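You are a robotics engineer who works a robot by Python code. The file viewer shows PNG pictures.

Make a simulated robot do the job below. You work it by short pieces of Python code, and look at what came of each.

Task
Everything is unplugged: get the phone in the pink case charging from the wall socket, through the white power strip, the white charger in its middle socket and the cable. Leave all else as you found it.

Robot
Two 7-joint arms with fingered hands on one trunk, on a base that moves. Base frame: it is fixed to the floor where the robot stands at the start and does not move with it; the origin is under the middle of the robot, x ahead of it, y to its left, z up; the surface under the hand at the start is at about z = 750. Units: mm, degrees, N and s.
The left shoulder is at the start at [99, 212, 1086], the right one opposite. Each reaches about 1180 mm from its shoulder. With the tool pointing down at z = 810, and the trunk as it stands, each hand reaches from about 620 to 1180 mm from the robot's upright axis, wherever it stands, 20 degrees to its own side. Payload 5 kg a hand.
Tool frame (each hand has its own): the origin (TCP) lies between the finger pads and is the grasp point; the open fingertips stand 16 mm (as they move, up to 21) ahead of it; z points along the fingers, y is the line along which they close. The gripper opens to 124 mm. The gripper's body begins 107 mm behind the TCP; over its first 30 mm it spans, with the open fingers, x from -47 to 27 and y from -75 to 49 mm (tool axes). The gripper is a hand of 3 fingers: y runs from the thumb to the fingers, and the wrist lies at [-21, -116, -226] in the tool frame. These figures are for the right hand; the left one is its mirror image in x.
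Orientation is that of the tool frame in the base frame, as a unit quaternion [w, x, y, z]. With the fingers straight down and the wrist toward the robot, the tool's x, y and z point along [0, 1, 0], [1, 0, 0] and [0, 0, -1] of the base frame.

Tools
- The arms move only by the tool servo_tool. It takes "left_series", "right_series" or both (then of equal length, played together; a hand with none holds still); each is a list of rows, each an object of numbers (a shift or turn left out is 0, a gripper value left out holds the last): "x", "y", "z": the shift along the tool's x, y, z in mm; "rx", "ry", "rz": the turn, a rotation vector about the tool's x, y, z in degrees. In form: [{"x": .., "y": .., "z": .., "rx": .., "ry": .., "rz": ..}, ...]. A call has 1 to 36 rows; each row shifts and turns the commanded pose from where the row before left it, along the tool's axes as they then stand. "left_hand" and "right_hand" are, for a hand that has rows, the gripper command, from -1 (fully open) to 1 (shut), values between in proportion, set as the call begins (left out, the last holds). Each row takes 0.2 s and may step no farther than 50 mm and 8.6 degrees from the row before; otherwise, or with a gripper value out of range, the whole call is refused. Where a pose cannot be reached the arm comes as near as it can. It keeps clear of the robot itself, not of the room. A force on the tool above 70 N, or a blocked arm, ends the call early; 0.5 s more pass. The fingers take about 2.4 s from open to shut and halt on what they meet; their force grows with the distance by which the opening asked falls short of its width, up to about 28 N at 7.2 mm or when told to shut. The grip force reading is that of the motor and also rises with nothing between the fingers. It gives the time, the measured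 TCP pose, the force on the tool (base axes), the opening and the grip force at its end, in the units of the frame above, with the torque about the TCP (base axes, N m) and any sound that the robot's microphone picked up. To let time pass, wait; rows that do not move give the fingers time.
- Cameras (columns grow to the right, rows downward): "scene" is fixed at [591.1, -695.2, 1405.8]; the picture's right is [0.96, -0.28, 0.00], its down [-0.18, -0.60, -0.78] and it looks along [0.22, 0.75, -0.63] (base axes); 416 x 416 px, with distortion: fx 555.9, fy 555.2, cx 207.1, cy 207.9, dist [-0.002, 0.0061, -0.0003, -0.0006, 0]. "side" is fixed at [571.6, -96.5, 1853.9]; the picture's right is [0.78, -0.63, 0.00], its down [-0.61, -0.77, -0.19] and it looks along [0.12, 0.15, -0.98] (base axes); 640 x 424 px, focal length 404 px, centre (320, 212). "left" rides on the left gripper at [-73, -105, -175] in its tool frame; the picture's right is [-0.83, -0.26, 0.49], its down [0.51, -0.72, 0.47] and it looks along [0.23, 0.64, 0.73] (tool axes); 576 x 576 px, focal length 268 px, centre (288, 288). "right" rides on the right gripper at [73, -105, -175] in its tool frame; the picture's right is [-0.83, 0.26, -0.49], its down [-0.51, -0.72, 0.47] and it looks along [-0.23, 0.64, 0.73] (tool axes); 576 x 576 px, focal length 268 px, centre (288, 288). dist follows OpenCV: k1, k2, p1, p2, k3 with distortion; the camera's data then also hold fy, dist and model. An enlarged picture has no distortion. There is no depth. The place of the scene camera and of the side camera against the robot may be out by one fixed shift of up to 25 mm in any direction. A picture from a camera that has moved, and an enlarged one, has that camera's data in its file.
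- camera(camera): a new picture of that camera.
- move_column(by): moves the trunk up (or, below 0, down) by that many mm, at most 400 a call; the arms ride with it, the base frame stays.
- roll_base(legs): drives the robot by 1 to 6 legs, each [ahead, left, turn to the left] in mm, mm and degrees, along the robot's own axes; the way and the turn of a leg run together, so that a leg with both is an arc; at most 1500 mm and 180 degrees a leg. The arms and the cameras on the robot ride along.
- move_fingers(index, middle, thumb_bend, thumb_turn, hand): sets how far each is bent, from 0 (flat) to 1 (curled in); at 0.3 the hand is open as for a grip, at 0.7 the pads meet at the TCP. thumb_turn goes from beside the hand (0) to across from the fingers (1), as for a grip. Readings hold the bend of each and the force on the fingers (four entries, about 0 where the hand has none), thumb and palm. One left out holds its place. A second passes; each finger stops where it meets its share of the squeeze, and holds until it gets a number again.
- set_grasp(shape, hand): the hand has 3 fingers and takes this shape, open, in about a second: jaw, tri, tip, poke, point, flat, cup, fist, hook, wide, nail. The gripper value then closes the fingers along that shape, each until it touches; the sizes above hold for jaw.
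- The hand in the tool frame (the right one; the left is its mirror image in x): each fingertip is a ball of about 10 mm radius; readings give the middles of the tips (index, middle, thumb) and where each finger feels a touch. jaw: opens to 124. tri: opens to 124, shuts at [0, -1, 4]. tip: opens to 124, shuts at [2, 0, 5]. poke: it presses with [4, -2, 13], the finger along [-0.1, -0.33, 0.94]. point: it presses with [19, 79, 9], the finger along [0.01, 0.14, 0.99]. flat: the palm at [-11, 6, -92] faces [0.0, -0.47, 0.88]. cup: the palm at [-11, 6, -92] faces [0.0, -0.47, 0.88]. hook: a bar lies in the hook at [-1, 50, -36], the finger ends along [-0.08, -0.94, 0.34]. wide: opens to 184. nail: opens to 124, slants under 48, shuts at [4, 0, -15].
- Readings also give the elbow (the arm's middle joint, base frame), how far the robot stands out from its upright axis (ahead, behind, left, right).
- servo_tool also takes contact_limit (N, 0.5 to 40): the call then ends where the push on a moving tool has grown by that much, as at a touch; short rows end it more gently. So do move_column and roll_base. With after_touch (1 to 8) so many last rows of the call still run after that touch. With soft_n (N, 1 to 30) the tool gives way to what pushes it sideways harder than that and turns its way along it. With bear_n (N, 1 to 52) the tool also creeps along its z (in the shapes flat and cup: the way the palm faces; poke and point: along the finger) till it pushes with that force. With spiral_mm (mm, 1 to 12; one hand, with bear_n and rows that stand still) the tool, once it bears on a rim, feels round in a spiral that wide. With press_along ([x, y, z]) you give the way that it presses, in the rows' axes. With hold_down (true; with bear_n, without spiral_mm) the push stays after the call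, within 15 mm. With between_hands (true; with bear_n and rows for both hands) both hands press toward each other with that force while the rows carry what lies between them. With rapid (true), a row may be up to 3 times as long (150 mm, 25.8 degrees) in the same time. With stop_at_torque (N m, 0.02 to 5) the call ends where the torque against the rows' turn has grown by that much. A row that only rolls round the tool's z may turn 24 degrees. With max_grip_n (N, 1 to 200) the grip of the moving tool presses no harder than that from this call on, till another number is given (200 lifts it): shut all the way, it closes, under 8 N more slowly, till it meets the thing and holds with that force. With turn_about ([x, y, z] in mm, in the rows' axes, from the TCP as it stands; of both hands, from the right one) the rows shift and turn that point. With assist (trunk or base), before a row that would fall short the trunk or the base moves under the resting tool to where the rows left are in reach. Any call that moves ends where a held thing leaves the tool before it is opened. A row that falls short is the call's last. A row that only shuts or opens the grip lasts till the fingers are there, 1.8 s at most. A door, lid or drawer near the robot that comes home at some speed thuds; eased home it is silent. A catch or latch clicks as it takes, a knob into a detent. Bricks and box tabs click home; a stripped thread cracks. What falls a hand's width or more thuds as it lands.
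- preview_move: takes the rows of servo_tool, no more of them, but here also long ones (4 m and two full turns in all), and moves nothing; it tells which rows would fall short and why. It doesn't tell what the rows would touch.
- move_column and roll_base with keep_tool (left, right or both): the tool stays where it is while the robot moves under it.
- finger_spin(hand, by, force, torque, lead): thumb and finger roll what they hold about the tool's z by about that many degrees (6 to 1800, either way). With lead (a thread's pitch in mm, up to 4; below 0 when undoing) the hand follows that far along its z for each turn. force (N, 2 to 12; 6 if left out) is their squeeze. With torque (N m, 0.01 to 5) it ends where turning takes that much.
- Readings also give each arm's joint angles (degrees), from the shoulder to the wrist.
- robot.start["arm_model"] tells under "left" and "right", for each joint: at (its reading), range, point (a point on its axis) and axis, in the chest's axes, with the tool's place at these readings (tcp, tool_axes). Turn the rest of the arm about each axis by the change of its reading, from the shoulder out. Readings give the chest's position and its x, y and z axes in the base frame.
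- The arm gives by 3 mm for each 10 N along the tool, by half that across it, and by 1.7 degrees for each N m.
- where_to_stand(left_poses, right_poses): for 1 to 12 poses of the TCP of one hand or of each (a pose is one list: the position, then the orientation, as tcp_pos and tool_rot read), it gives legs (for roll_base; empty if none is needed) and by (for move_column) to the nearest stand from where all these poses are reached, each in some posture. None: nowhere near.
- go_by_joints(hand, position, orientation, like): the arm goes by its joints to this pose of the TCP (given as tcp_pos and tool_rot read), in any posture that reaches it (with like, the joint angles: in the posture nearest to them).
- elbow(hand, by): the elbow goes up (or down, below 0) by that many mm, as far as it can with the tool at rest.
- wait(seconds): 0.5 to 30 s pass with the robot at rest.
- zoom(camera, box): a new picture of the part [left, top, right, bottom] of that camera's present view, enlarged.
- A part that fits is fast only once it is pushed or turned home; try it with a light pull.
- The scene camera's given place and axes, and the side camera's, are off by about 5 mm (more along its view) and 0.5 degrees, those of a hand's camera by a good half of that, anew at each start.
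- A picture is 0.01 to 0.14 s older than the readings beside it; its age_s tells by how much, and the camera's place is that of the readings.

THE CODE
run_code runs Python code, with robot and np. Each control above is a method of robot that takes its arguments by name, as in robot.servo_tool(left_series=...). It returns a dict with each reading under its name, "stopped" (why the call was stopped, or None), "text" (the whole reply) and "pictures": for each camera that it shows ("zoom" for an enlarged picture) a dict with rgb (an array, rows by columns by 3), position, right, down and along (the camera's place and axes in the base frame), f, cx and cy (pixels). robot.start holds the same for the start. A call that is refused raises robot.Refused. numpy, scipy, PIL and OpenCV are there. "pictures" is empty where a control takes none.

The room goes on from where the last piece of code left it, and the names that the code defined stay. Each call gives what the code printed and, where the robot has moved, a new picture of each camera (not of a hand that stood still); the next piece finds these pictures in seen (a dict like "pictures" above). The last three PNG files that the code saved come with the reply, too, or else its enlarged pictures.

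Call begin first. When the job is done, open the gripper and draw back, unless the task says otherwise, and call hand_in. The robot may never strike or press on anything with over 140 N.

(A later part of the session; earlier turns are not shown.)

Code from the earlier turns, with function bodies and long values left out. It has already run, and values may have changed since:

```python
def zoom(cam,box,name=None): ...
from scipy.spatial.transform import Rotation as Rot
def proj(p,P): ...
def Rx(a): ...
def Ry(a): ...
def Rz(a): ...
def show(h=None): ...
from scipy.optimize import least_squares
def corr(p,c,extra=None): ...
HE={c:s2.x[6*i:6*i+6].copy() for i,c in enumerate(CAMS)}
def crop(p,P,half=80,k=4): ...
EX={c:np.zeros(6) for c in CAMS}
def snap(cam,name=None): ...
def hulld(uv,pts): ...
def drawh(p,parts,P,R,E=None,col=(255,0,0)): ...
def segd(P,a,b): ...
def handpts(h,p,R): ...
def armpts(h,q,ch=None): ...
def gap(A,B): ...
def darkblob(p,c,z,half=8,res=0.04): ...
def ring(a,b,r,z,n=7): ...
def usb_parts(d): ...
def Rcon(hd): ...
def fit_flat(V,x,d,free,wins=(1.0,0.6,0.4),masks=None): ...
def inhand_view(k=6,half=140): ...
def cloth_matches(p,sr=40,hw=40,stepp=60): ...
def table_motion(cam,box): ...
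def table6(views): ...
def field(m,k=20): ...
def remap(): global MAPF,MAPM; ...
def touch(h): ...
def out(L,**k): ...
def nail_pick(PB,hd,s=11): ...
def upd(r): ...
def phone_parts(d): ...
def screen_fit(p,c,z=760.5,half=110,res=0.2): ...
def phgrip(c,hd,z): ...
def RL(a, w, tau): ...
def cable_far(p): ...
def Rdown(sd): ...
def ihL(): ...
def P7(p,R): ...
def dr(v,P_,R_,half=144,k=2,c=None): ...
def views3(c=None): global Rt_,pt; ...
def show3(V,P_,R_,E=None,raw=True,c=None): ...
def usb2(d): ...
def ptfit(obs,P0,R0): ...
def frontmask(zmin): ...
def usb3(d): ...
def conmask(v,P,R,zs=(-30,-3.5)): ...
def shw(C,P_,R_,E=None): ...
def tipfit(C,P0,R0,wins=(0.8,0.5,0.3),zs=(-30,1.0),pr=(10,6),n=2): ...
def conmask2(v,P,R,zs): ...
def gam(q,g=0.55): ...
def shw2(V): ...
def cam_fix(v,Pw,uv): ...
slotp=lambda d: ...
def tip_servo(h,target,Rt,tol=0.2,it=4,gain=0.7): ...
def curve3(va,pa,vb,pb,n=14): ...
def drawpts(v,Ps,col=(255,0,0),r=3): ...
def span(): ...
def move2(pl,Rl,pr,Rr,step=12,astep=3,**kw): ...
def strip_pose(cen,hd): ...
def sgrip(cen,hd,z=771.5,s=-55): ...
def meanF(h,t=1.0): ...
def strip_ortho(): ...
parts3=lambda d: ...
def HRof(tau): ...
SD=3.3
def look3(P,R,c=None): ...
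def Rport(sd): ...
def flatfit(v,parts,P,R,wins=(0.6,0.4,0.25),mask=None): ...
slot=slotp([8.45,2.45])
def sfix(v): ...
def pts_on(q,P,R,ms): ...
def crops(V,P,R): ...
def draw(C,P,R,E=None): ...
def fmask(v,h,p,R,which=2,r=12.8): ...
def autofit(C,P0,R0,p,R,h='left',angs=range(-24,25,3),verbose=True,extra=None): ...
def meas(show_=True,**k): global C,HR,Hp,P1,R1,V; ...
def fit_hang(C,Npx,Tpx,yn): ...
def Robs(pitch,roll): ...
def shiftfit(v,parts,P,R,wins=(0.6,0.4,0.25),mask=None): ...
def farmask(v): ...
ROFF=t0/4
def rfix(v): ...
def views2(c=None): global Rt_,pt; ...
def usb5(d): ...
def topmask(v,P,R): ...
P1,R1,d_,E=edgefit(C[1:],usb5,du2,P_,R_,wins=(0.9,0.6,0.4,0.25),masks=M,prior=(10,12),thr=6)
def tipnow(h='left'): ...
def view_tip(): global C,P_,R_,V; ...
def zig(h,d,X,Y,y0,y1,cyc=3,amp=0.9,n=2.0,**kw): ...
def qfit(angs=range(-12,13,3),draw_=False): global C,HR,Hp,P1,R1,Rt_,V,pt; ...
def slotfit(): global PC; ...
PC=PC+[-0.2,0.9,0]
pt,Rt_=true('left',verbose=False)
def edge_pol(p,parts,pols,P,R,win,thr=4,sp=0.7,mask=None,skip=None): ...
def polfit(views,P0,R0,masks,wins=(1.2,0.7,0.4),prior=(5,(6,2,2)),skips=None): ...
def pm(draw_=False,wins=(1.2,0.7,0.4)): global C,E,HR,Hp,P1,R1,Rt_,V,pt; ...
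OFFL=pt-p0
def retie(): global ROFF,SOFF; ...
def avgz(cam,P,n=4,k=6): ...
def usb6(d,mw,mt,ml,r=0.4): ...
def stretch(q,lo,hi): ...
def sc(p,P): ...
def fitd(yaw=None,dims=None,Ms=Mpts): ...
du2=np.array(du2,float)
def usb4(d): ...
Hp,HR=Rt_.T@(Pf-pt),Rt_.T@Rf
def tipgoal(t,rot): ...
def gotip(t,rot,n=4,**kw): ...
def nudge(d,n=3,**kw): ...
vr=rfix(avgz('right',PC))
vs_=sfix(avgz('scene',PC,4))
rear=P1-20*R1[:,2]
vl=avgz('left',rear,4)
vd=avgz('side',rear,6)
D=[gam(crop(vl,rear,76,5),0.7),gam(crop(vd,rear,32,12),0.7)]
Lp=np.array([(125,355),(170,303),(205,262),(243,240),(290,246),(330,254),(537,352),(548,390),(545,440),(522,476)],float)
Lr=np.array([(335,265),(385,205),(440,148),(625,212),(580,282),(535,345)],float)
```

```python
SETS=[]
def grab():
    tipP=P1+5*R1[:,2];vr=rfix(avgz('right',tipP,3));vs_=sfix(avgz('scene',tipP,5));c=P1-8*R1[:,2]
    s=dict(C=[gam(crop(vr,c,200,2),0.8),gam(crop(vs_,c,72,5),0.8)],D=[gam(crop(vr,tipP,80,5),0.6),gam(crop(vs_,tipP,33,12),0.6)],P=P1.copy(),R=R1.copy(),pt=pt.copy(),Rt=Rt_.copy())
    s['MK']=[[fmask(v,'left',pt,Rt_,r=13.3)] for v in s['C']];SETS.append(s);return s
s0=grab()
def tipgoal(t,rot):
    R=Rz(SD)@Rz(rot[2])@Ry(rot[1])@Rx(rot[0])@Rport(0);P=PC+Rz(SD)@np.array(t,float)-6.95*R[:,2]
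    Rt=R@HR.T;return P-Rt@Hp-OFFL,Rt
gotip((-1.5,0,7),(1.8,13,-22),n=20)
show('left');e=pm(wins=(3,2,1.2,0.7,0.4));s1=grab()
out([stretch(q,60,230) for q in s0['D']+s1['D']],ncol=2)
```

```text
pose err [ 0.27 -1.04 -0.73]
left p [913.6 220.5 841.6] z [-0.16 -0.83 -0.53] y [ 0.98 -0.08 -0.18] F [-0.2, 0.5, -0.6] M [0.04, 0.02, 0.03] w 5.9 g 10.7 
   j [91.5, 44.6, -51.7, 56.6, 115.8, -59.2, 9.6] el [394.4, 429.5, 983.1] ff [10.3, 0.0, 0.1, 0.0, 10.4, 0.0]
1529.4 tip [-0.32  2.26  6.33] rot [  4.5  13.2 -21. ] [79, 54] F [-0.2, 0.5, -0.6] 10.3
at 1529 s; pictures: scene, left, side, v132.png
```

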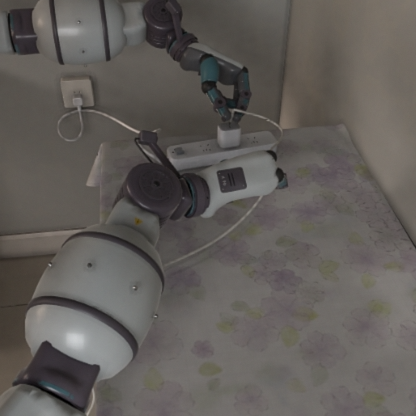

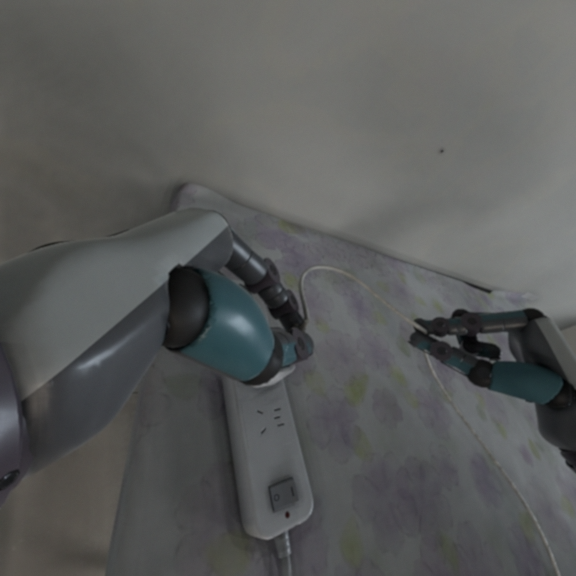

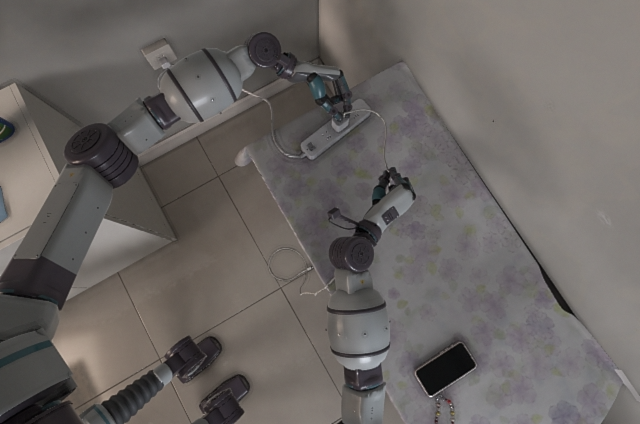

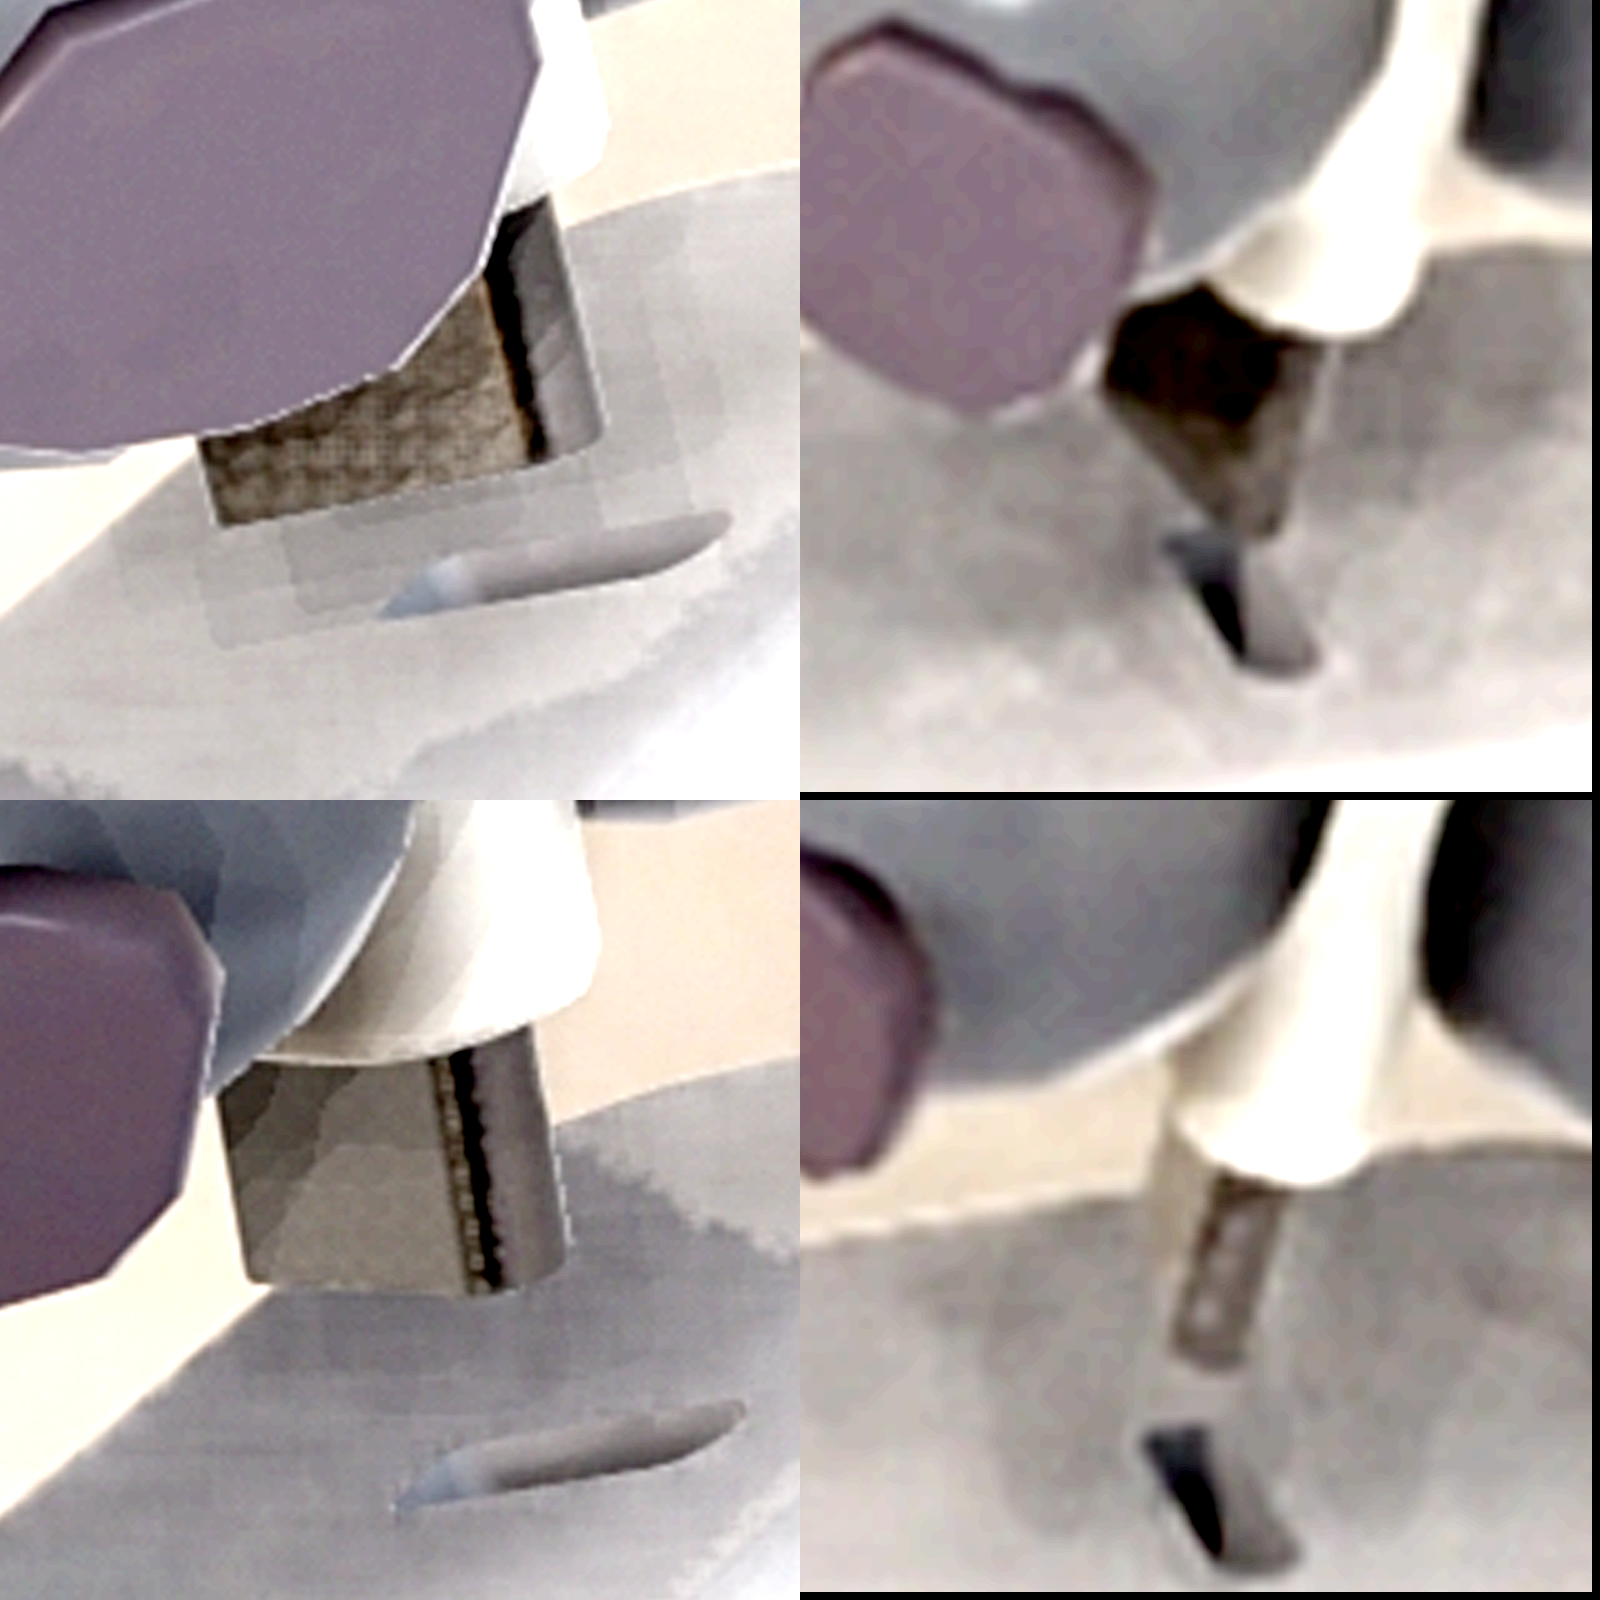

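```python
s0['M']=[np.array([(199,440),(209,480),(219,518),(232,526),(300,511),(400,491),(500,470),(540,463),(575,451),(596,441),(604,415),(590,355),(570,275),(552,198)],float),
         np.array([(316,330),(305,375),(309,403),(340,440),(380,485),(415,522),(440,537),(468,537),(486,505),(503,440),(522,355)],float)]
s1['M']=[np.array([(217,300),(230,380),(245,462),(262,481),(350,487),(455,494),(495,493),(530,484),(558,471),(566,448),(552,350),(534,228)],float),
         np.array([(365,330),(349,400),(372,548),(400,568),(433,569),(447,545),(465,470),(485,390)],float)]
for s in (s0,s1):
    Eb=[edge_pol(v,usb5(du2),(1,-1,1),s['P'],s['R'],0.7,mask=s['MK'][i]) for i,v in enumerate(s['C'])];s['Eb']=[e[e[:,0]!=1] for e in Eb]
HR0=s0['Rt'].T@s0['R']
def fitj(yaw=None):
    def get(x,i):
        s=SETS[i];y=x[0] if yaw is None else yaw;q=x[6+5*i:11+5*i]
        R=s['Rt']@HR0@Rz(-y)@Rx(q[3])@Ry(q[4]);return s['P']+q[:3],R
    def parts_(x):
        d=du2.copy();d[0]=x[4];d[1]=x[5];return usb6(d,*x[1:4])
    def f(x):
        r=[];parts=parts_(x)
        for i,s in enumerate(SETS):
            P,R=get(x,i)
            for p,e in zip(s['C'],s['Eb']):
                for k in np.unique(e[:,0]).astype(int): r.append(0.4*hulld(proj(p,parts[k]@R.T+P),e[e[:,0]==k,1:])/sc(p,P))
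            for p,m in zip(s['D'],s['M']): r.append(hulld(proj(p,parts[1]@R.T+P),m)/sc(p,P))
        return np.concatenate(r+[[x[0]*1e-4,(x[9]-x[14])*0.1,(x[10]-x[15])*0.02,(x[4]-10.55)*0.3,(x[5]-5.8)*0.3]])
    s=least_squares(f,np.r_[3,8.1,2.1,6.95,10.55,5.8,np.zeros(10)],loss='cauchy',f_scale=0.1,max_nfev=25)
    print('yaw',yaw,'cost',round(s.cost,3),s.x[:6].round(2),s.x[[9,10,14,15]].round(1));return s.x,get,parts_
for y in(0,3,6,9): fitj(y)
x,get_,parts_=fitj()
out([drawh(q,parts_(x),*get_(x,i),np.c_[np.zeros(len(m)),m]) for i,s in enumerate(SETS) for q,m in zip(s['D'],s['M'])],ncol=2)
for i in(0,1):
    P,R=get_(x,i);print((Rz(-SD)@(P+x[3]*R[:,2]-PC)).round(2),Rot.from_matrix(Rz(-SD)@R@Rport(0).T).as_euler('xyz',degrees=True).round(1))
```

```text
yaw 0 cost 0.651 [ 0.    8.25  2.38  6.95 10.67  5.67] [ 0.3  0.2  0.7 -0.4]
yaw 3 cost 0.621 [ 0.    8.3   2.02  6.92 10.66  5.4 ] [ 0.3  0.2  0.8 -0.3]
yaw 6 cost 0.607 [ 0.    8.2   1.81  6.94 10.62  5.15] [0.2 0.3 0.6 0. ]
yaw 9 cost 0.632 [ 0.    8.09  1.63  6.97 10.59  4.89] [0.2 0.3 0.4 0.4]
yaw None cost 0.607 [ 5.76  8.21  1.82  6.94 10.62  5.17] [0.2 0.3 0.6 0. ]
[-1.66  0.46  4.52] [ 3.4 13.   5.8]
[-0.26  2.26  6.22] [  3.   13.5 -16. ]
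at 1529 s; pictures: v133.png
```

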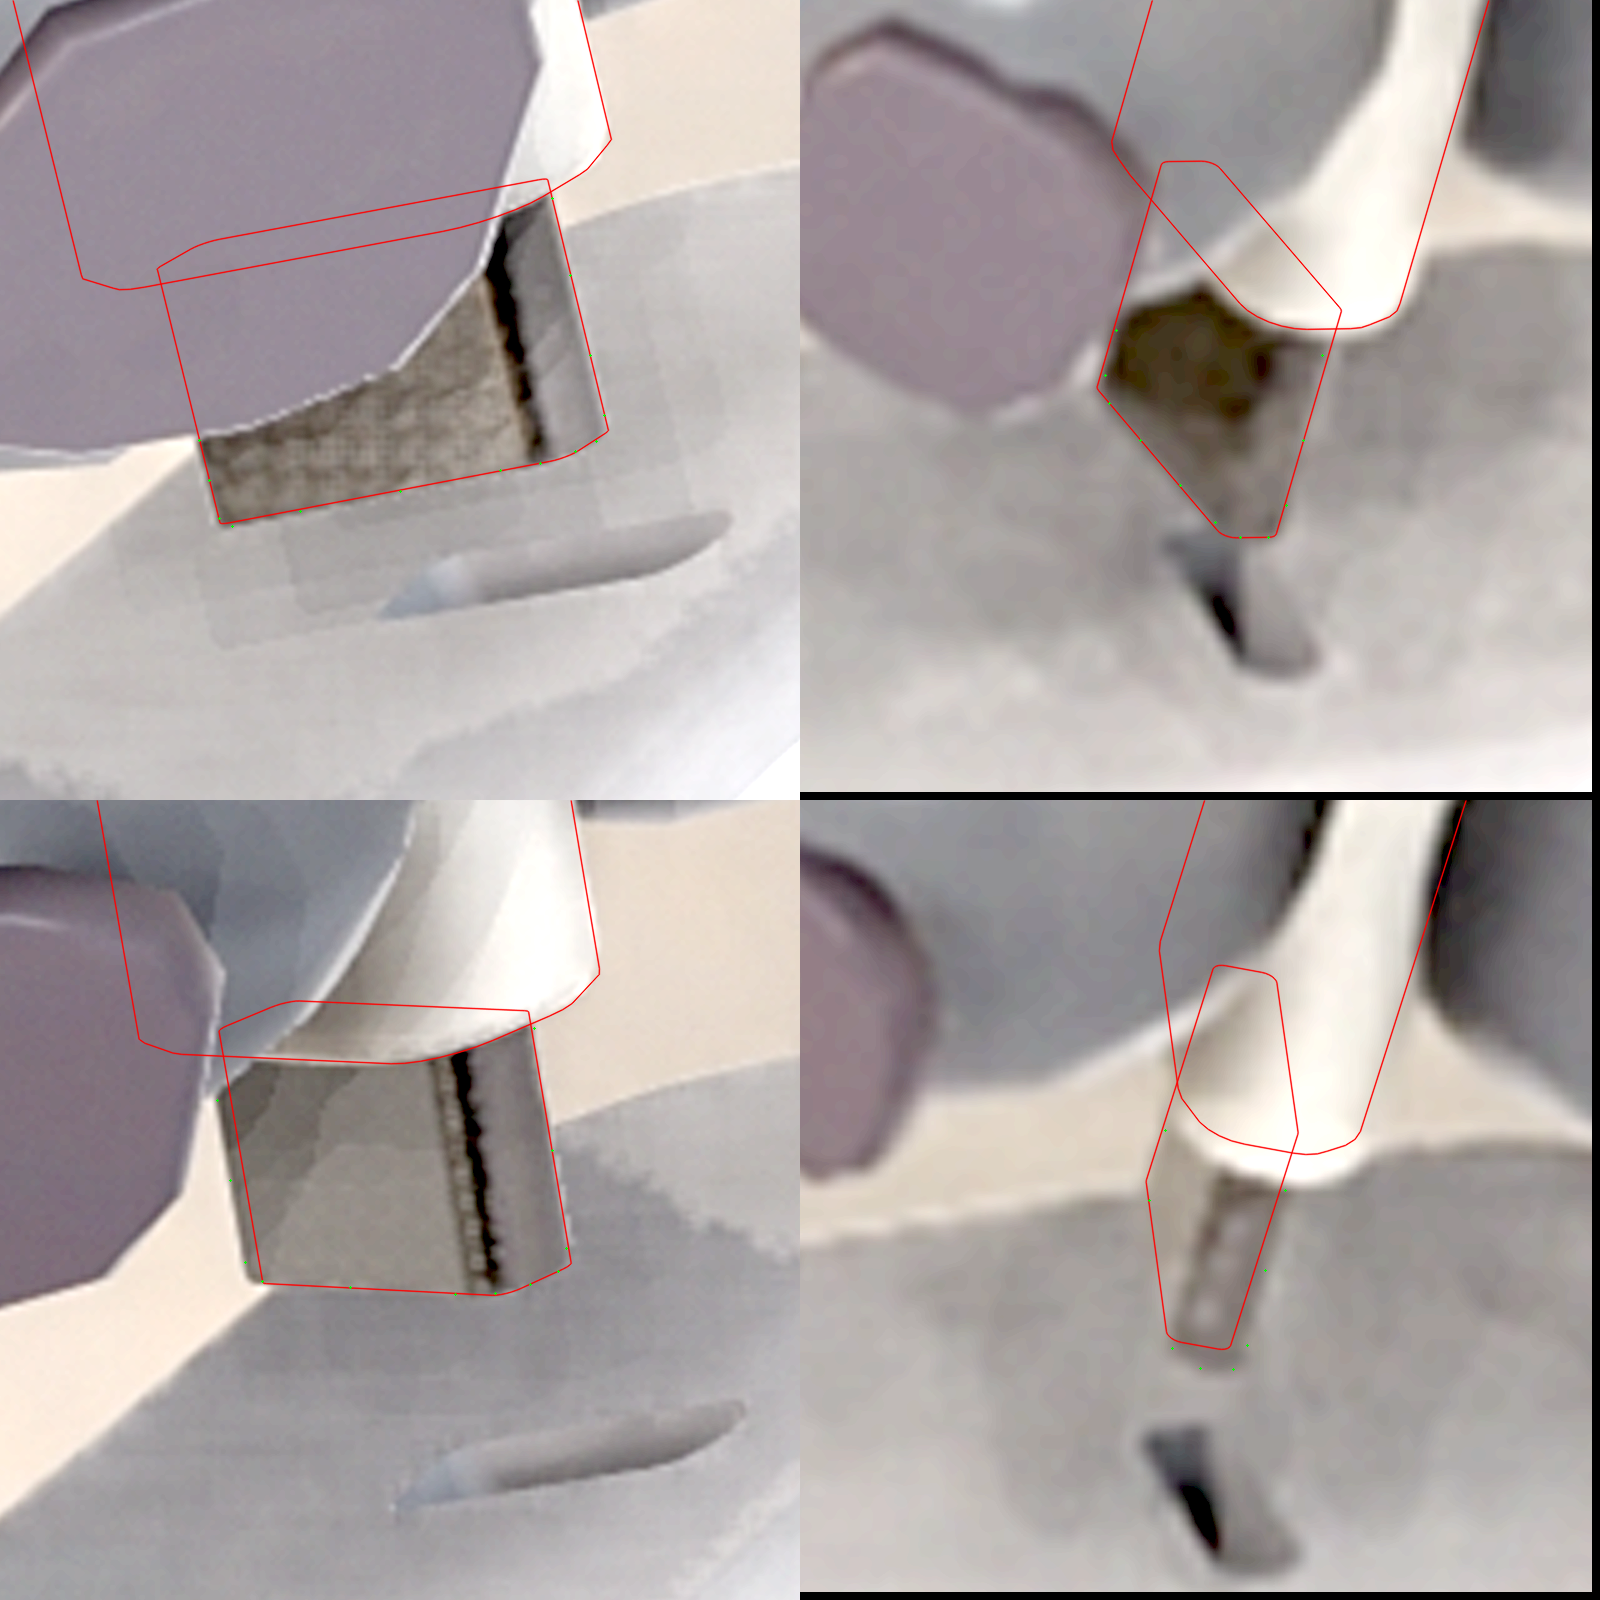

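```python
def fitj(yaw=None,rr=0.4):
    def get(x,i,j):
        s=SETS[i];y=x[0] if yaw is None else yaw;q=x[6+6*i:12+6*i];v=s['D'][j]
        R=s['Rt']@HR0@Rz(-y)@Rx(q[4])@Ry(q[5]);return s['P']+q[2*j]*np.array(v['right'])+q[2*j+1]*np.array(v['down']),R
    def parts_(x):
        d=du2.copy();d[0]=x[4];d[1]=x[5];return usb6(d,*x[1:4],r=rr)
    def f(x):
        r=[];parts=parts_(x)
        for i,s in enumerate(SETS):
            for j in(0,1):
                P,R=get(x,i,j);p=s['C'][j];e=s['Eb'][j]
                for k in np.unique(e[:,0]).astype(int): r.append(0.4*np.clip(hulld(proj(p,parts[k]@R.T+P),e[e[:,0]==k,1:])/sc(p,P),-.5,.5))
                p=s['D'][j];r.append((1.0,0.6)[j]*hulld(proj(p,parts[1]@R.T+P),s['M'][j])/sc(p,P))
        return np.concatenate(r+[[x[0]*1e-4,(x[10]-x[16])*0.1,(x[11]-x[17])*0.02,(x[4]-10.55)*0.3,(x[5]-5.8)*0.3]])
    s=least_squares(f,np.r_[3,8.1,2.1,6.95,10.55,5.8,np.zeros(6),0,0,0,0.5,0,0],loss='soft_l1',f_scale=0.1,max_nfev=25)
    print('yaw',yaw,'cost',round(s.cost,3),s.x[:6].round(2),s.x[6:].round(1));return s.x,get,parts_
for y in(0,3,6): fitj(y)
fitj(None,0.7)
x,get_,parts_=fitj()
out([drawh(s['D'][j],parts_(x),*get_(x,i,j),np.c_[np.zeros(len(s['M'][j])),s['M'][j]]) for i,s in enumerate(SETS) for j in(0,1)],ncol=2)
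for i in(0,1):
    P,R=get_(x,i,0);print(Rot.from_matrix(Rz(-SD)@R@Rport(0).T).as_euler('xyz',degrees=True).round(1))
```

```text
yaw 0 cost 0.741 [-0.    8.07  2.64  6.85 10.59  5.75] [-0.1  0.1 -0.  -0.2  0.4  0.1  0.   0.  -0.   0.5  0.4  0.6]
yaw 3 cost 0.697 [ 0.    8.14  2.29  6.86 10.6   5.48] [-0.1  0.1 -0.1 -0.1  0.5  0.  -0.   0.1 -0.   0.5  0.4  0.6]
yaw 6 cost 0.677 [ 0.    8.14  1.99  6.89 10.56  5.24] [-0.1  0.1 -0.1 -0.1  0.5  0.1 -0.   0.1 -0.1  0.5  0.2  0.8]
yaw None cost 0.677 [ 5.9   8.34  2.14  6.86 10.56  5.24] [-0.1  0.1 -0.1 -0.1  0.4  0.1 -0.   0.1 -0.1  0.5  0.2  0.9]
yaw None cost 0.677 [ 6.23  8.14  1.97  6.89 10.55  5.22] [-0.1  0.1 -0.1 -0.1  0.5  0.1 -0.   0.1 -0.1  0.5  0.2  0.9]
[ 3.4 13.2  6.3]
[  3.9  13.1 -15.5]
at 1529 s; pictures: v134.png
```

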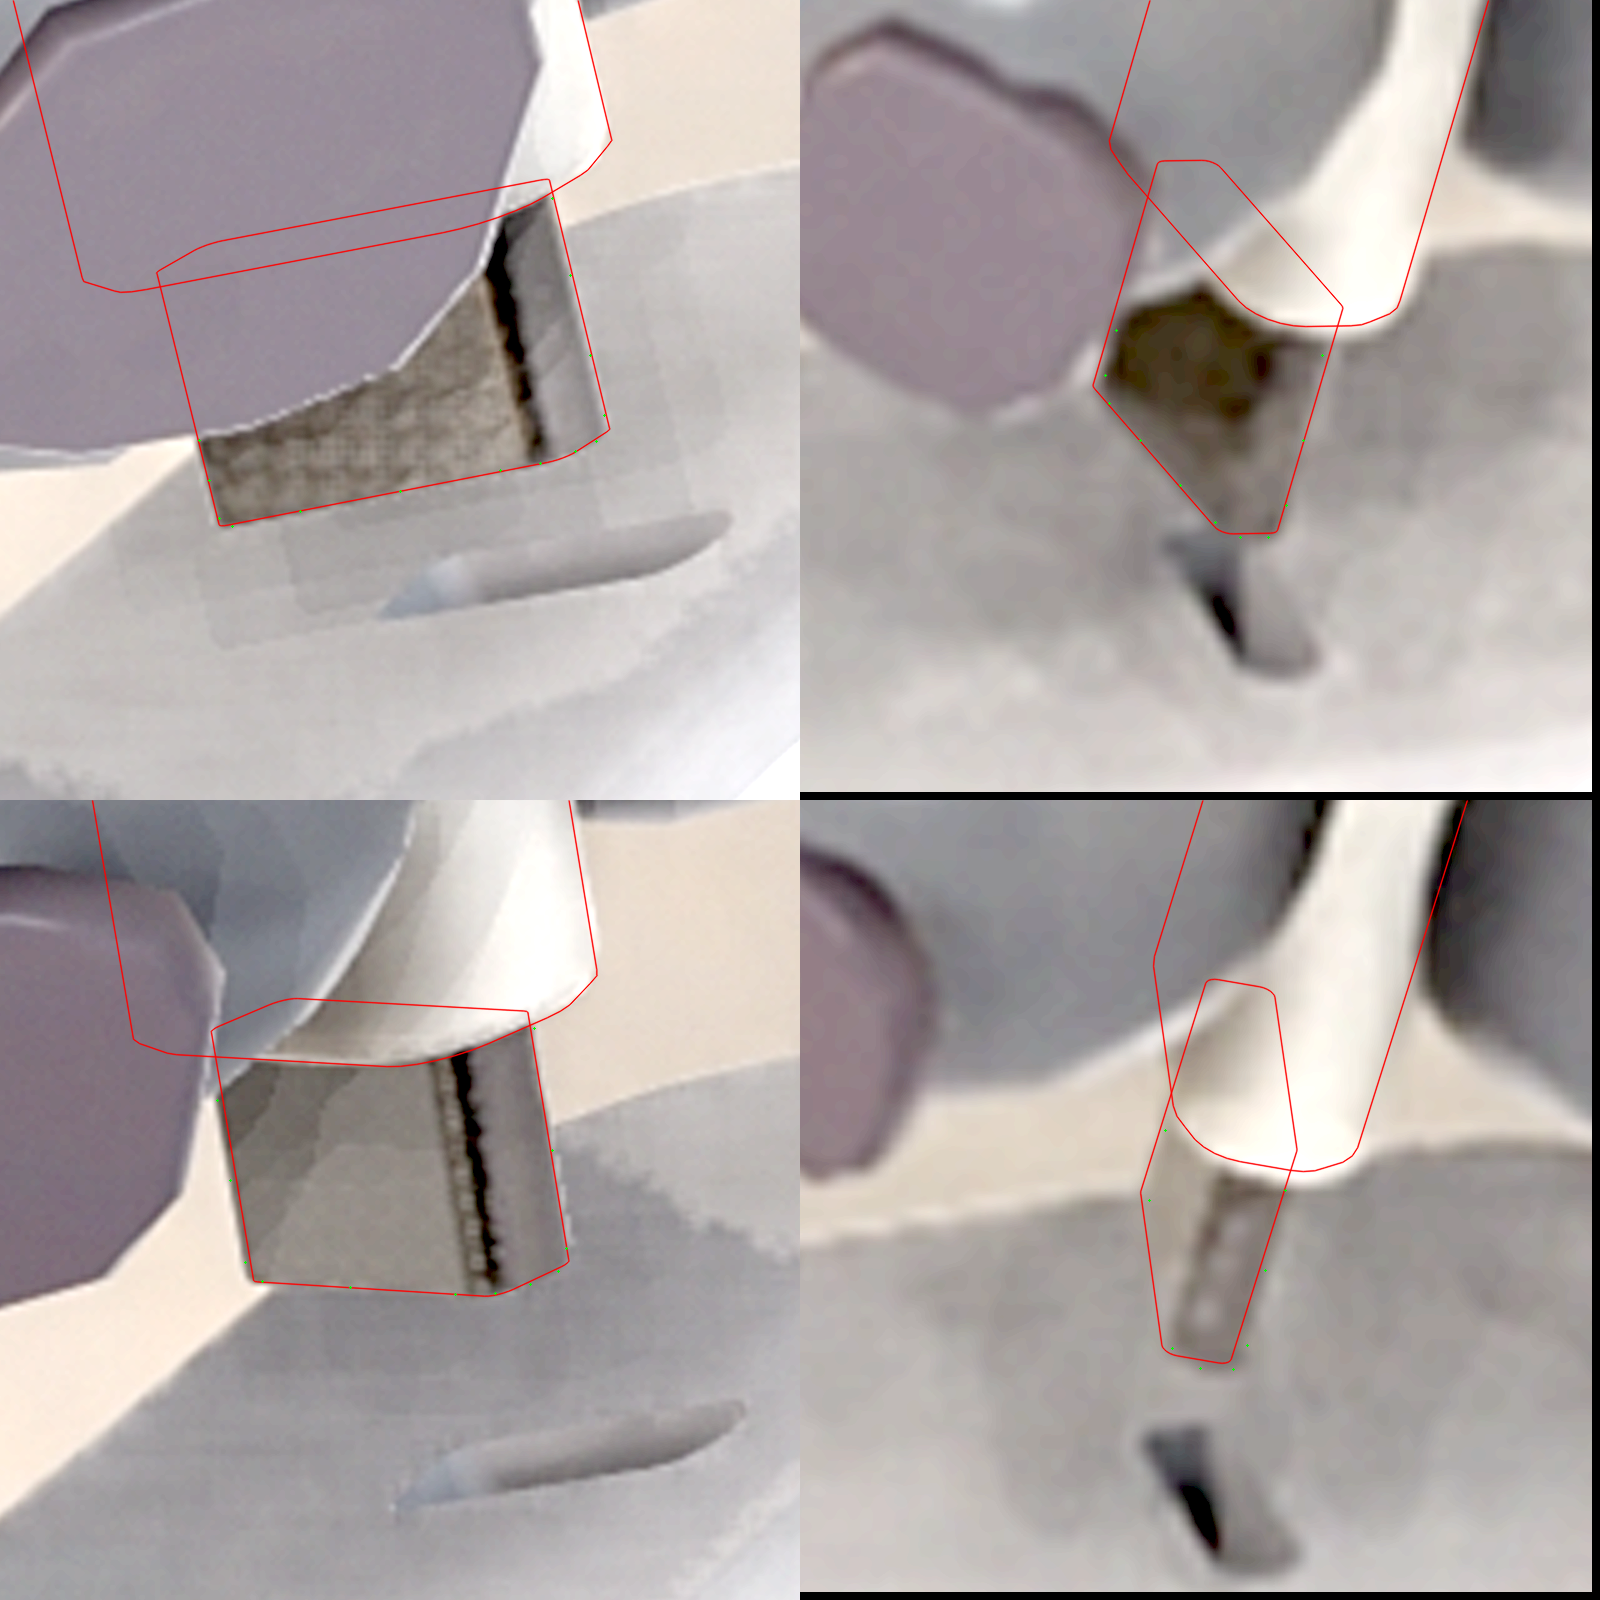

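```python
du2[1]=5.4;du2[4]=8.15;du2[5]=2.08;du2[6]=6.9
HR=HR0@Rz(-5.4)@Rx(0.4)@Ry(0.8)
polfit.__defaults__=((1.2,0.7,0.4),(5,(6,1.0,0.08)),None)
def eul(R): return Rot.from_matrix(Rz(-SD)@R@Rport(0).T).as_euler('xyz',degrees=True).round(1)
gotip((-1.0,0,5.5),(0,12,0),n=18)
o=retie()
e=pm(True,wins=(3,2,1.2,0.7,0.4));print(eul(R1));out(o)
```

```text
pose err [-0.17 -0.25 -0.86]
[-2.1  1.9] [-2.59  0.39]
1533.4 tip [-1.18 -0.87  6.85] rot [ 0.7 12.  -0. ] [57, 64] F [-0.1, 0.2, 0.4] 10.3
[ 0.7 12.   0. ]
at 1534 s; pictures: scene, left, side, v135.png, v136.png
```

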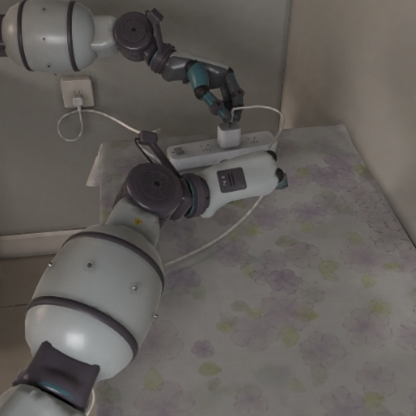

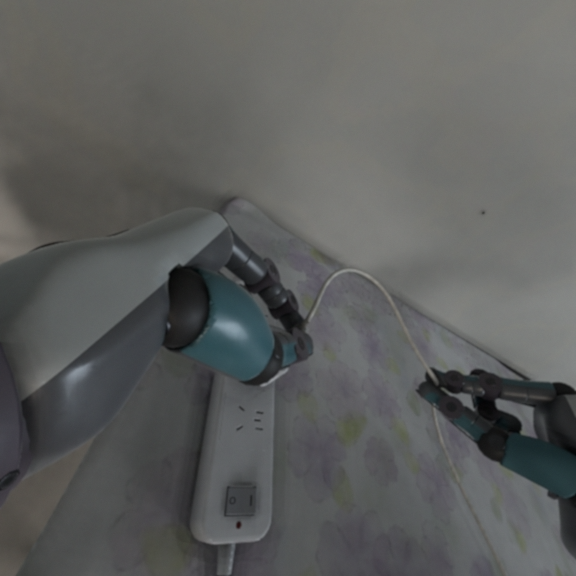

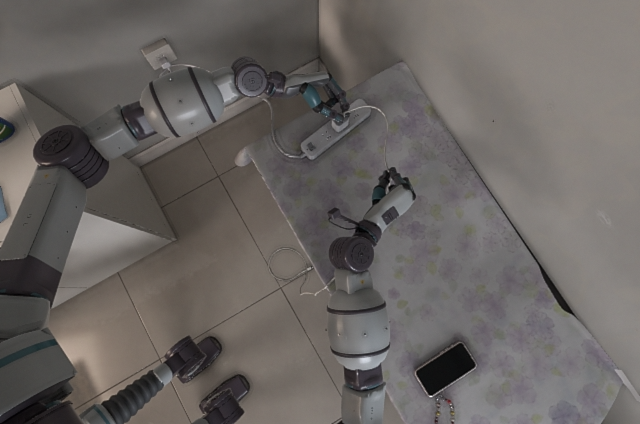

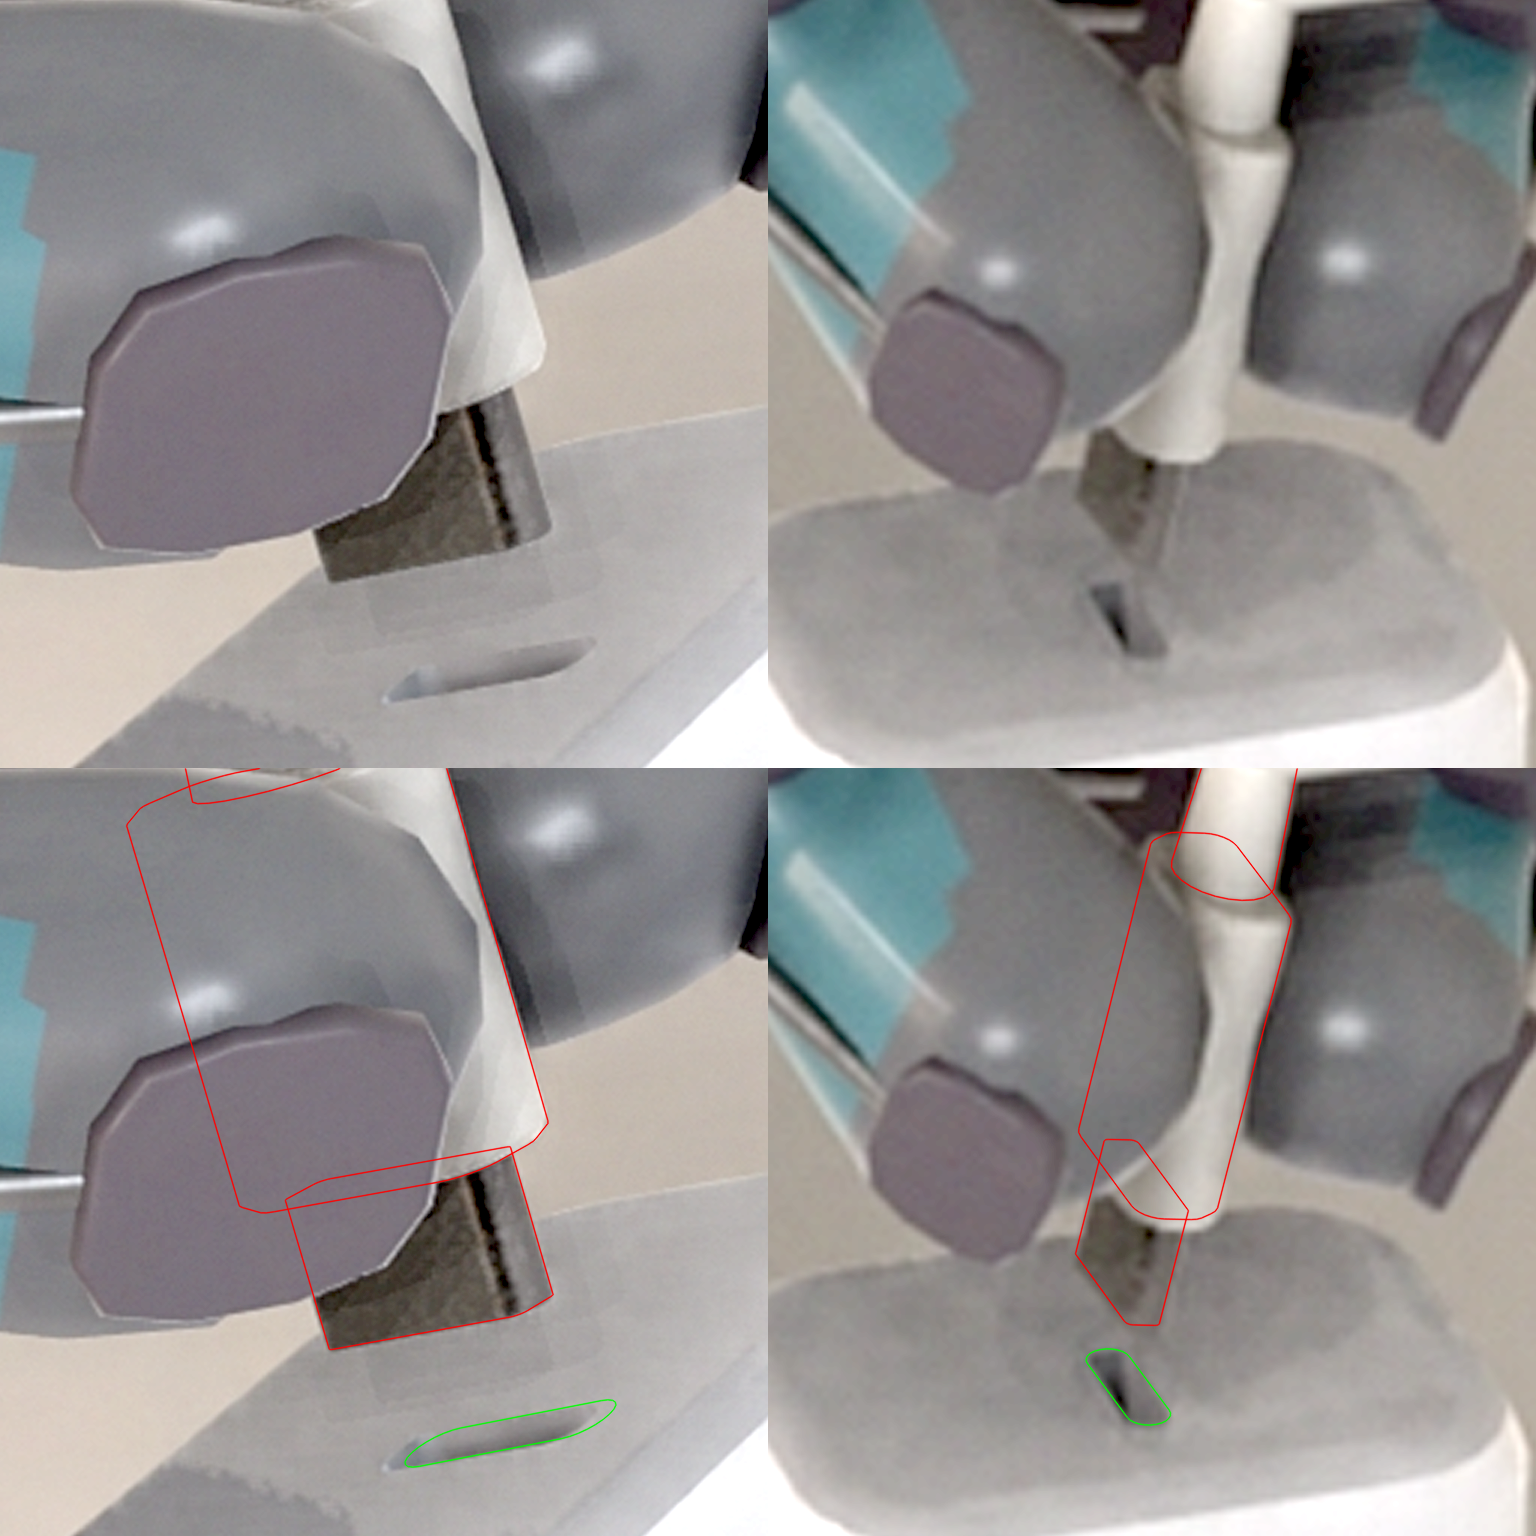

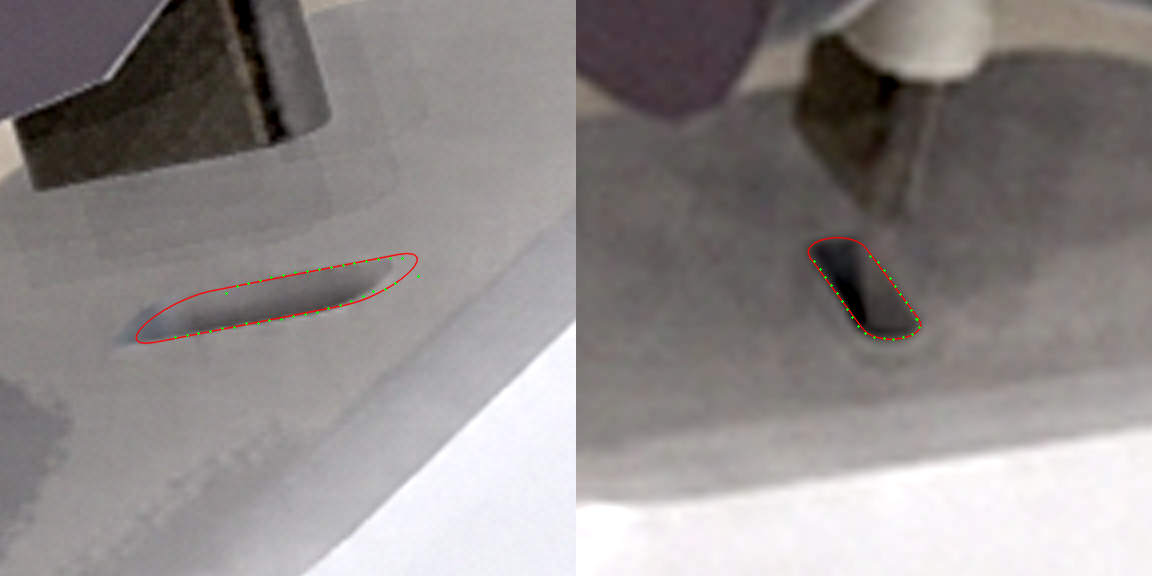

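```python
ROFF=ROFF+np.array([-4.75,1.0])
vr=rfix(avgz('right',PC,3));vs_=sfix(avgz('scene',PC,5))
D=[stretch(gam(crop(vr,PC,64,6),0.6),100,230),stretch(gam(crop(vs_,PC,32,12),0.6),80,230)]
out(D+[drawh(q,slot,PC,Rport(SD),col=(255,0,0)) for q in D],ncol=2)
out([gam(vr,0.7),gam(vs_,0.7)],ncol=2)
```

```text
at 1538 s; pictures: v137.png, v138.png
```

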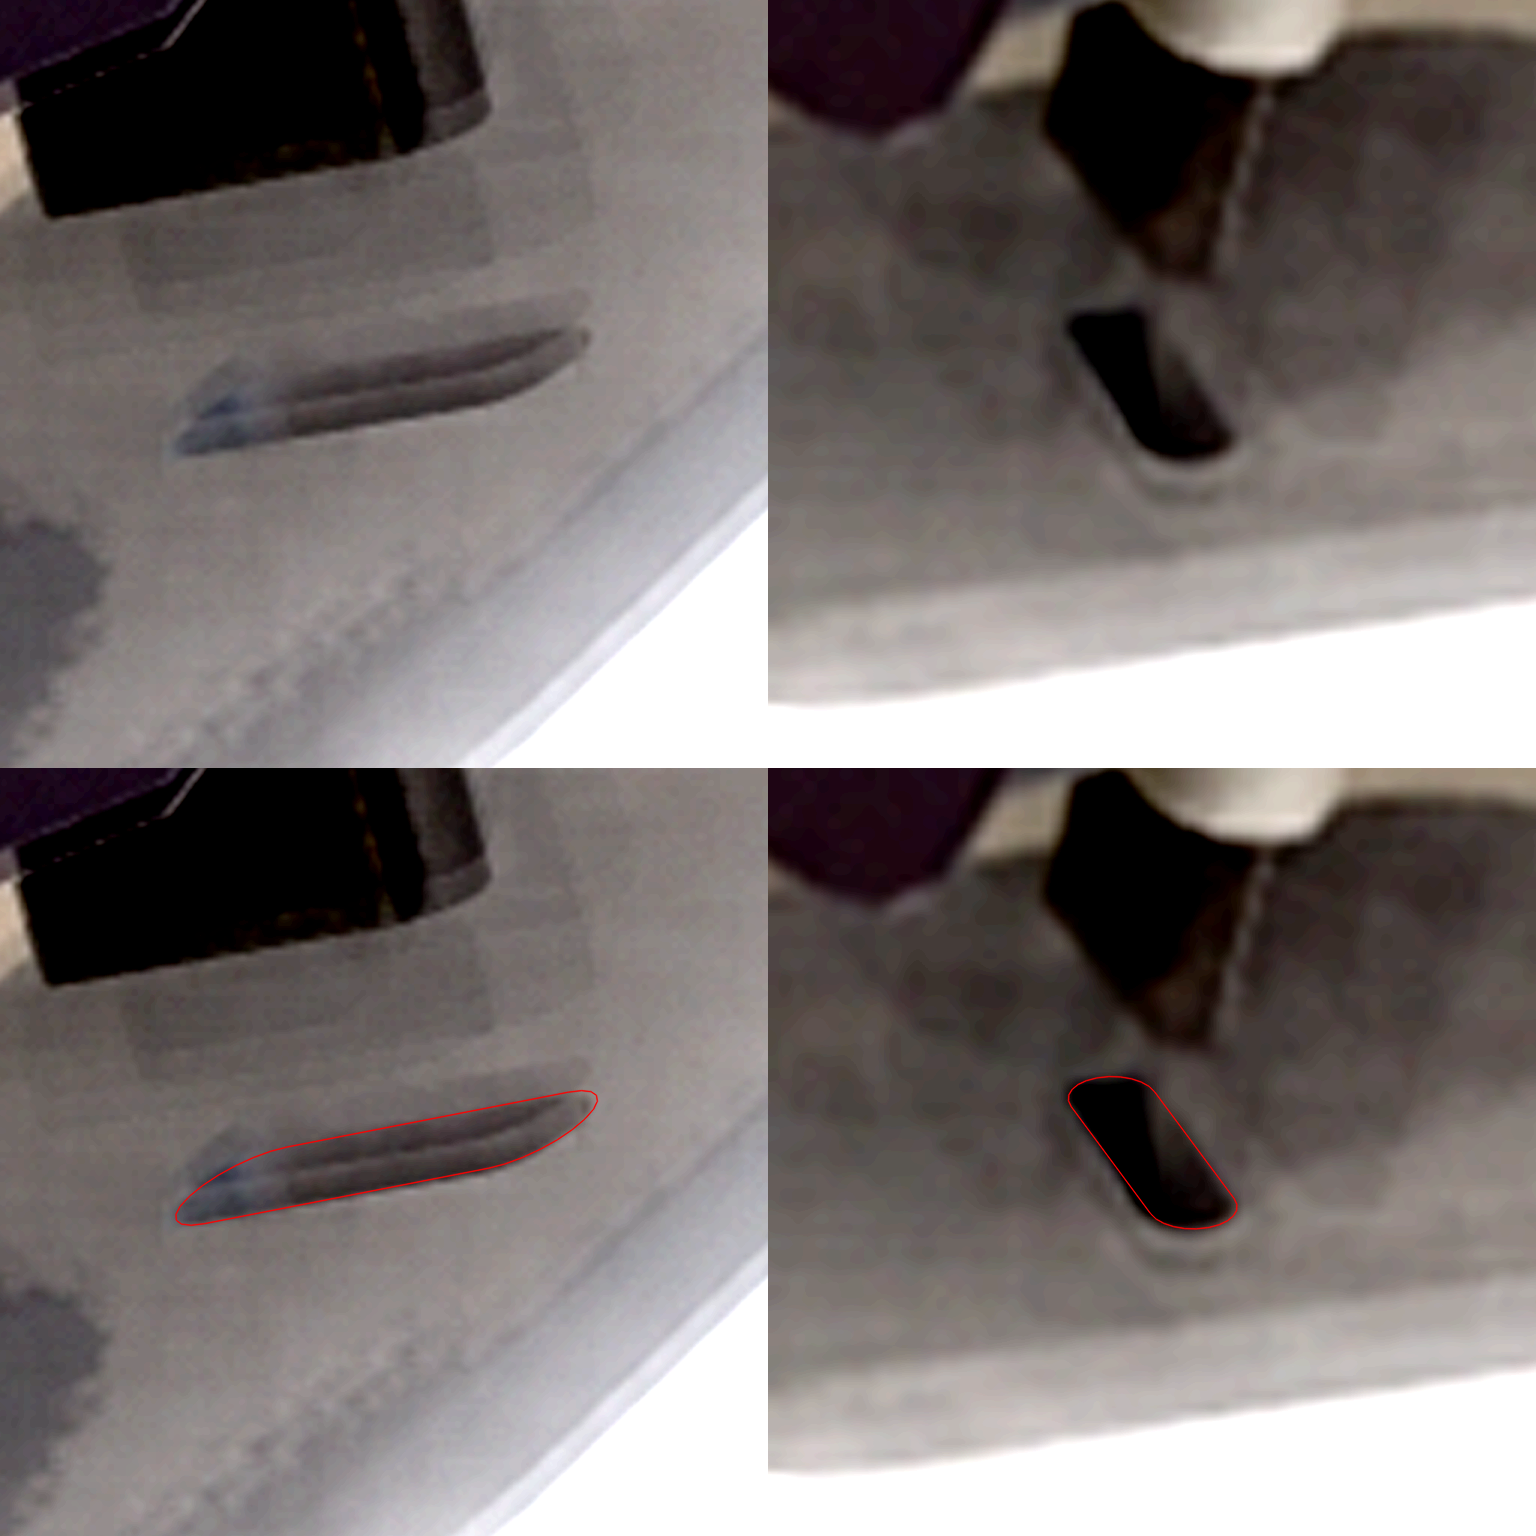

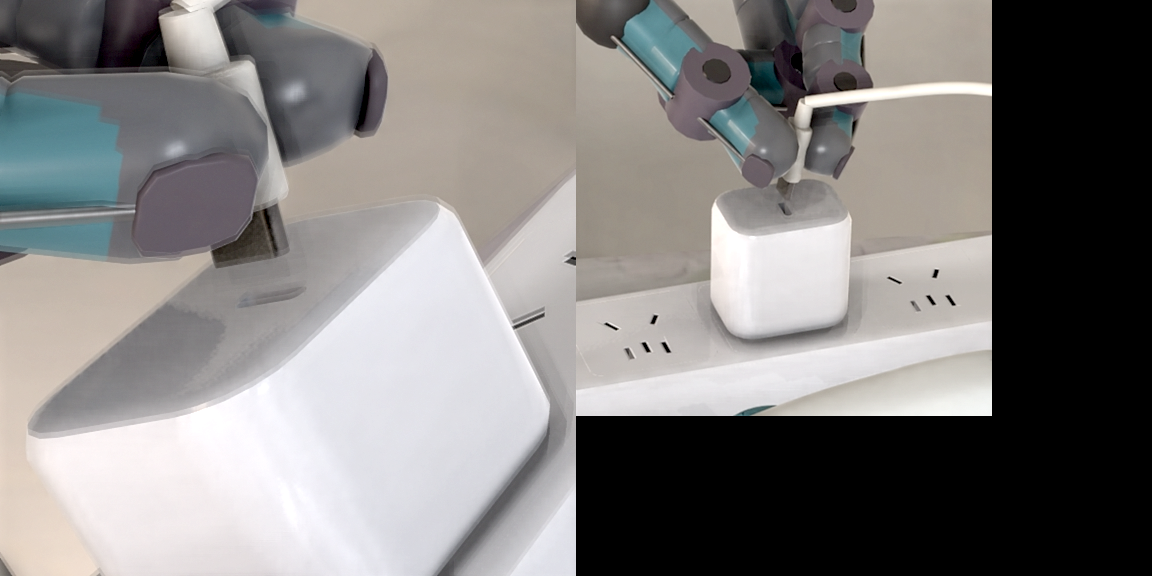

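```python
def avgz(cam,P,n=4,k=6):
    W,H={'left':(576,576),'right':(576,576),'scene':(416,416),'side':(640,424)}[cam]
    p=corr(snap(cam),HE[cam],EX[cam]);u,v=proj(p,P)
    w=int(round(W/k));h=int(round(H/k));u0=int(np.clip(u-w/2,0,W-w));v0=int(np.clip(v-h/2,0,H-h))
    zs=[zoom(cam,[u0,v0,u0+w,v0+h]) for _ in range(n)];z=dict(zs[0]);z['cam']=cam
    z['rgb']=np.mean([np.asarray(q['rgb'],float) for q in zs],0).round().astype(np.uint8)
    return corr(z,HE[cam],EX[cam])
vr=rfix(avgz('right',PC,3));vs_=sfix(avgz('scene',PC,5))
D=[stretch(gam(crop(vr,PC,64,6),0.6),100,230),stretch(gam(crop(vs_,PC,32,12),0.6),80,230)]
out(D+[drawh(q,slot,PC,Rport(SD),col=(255,0,0)) for q in D],ncol=2);print(proj(vr,PC),proj(vs_,PC))
```

```text
[272.58 296.92] [209.04 209.04]
at 1542 s; pictures: v139.png
```

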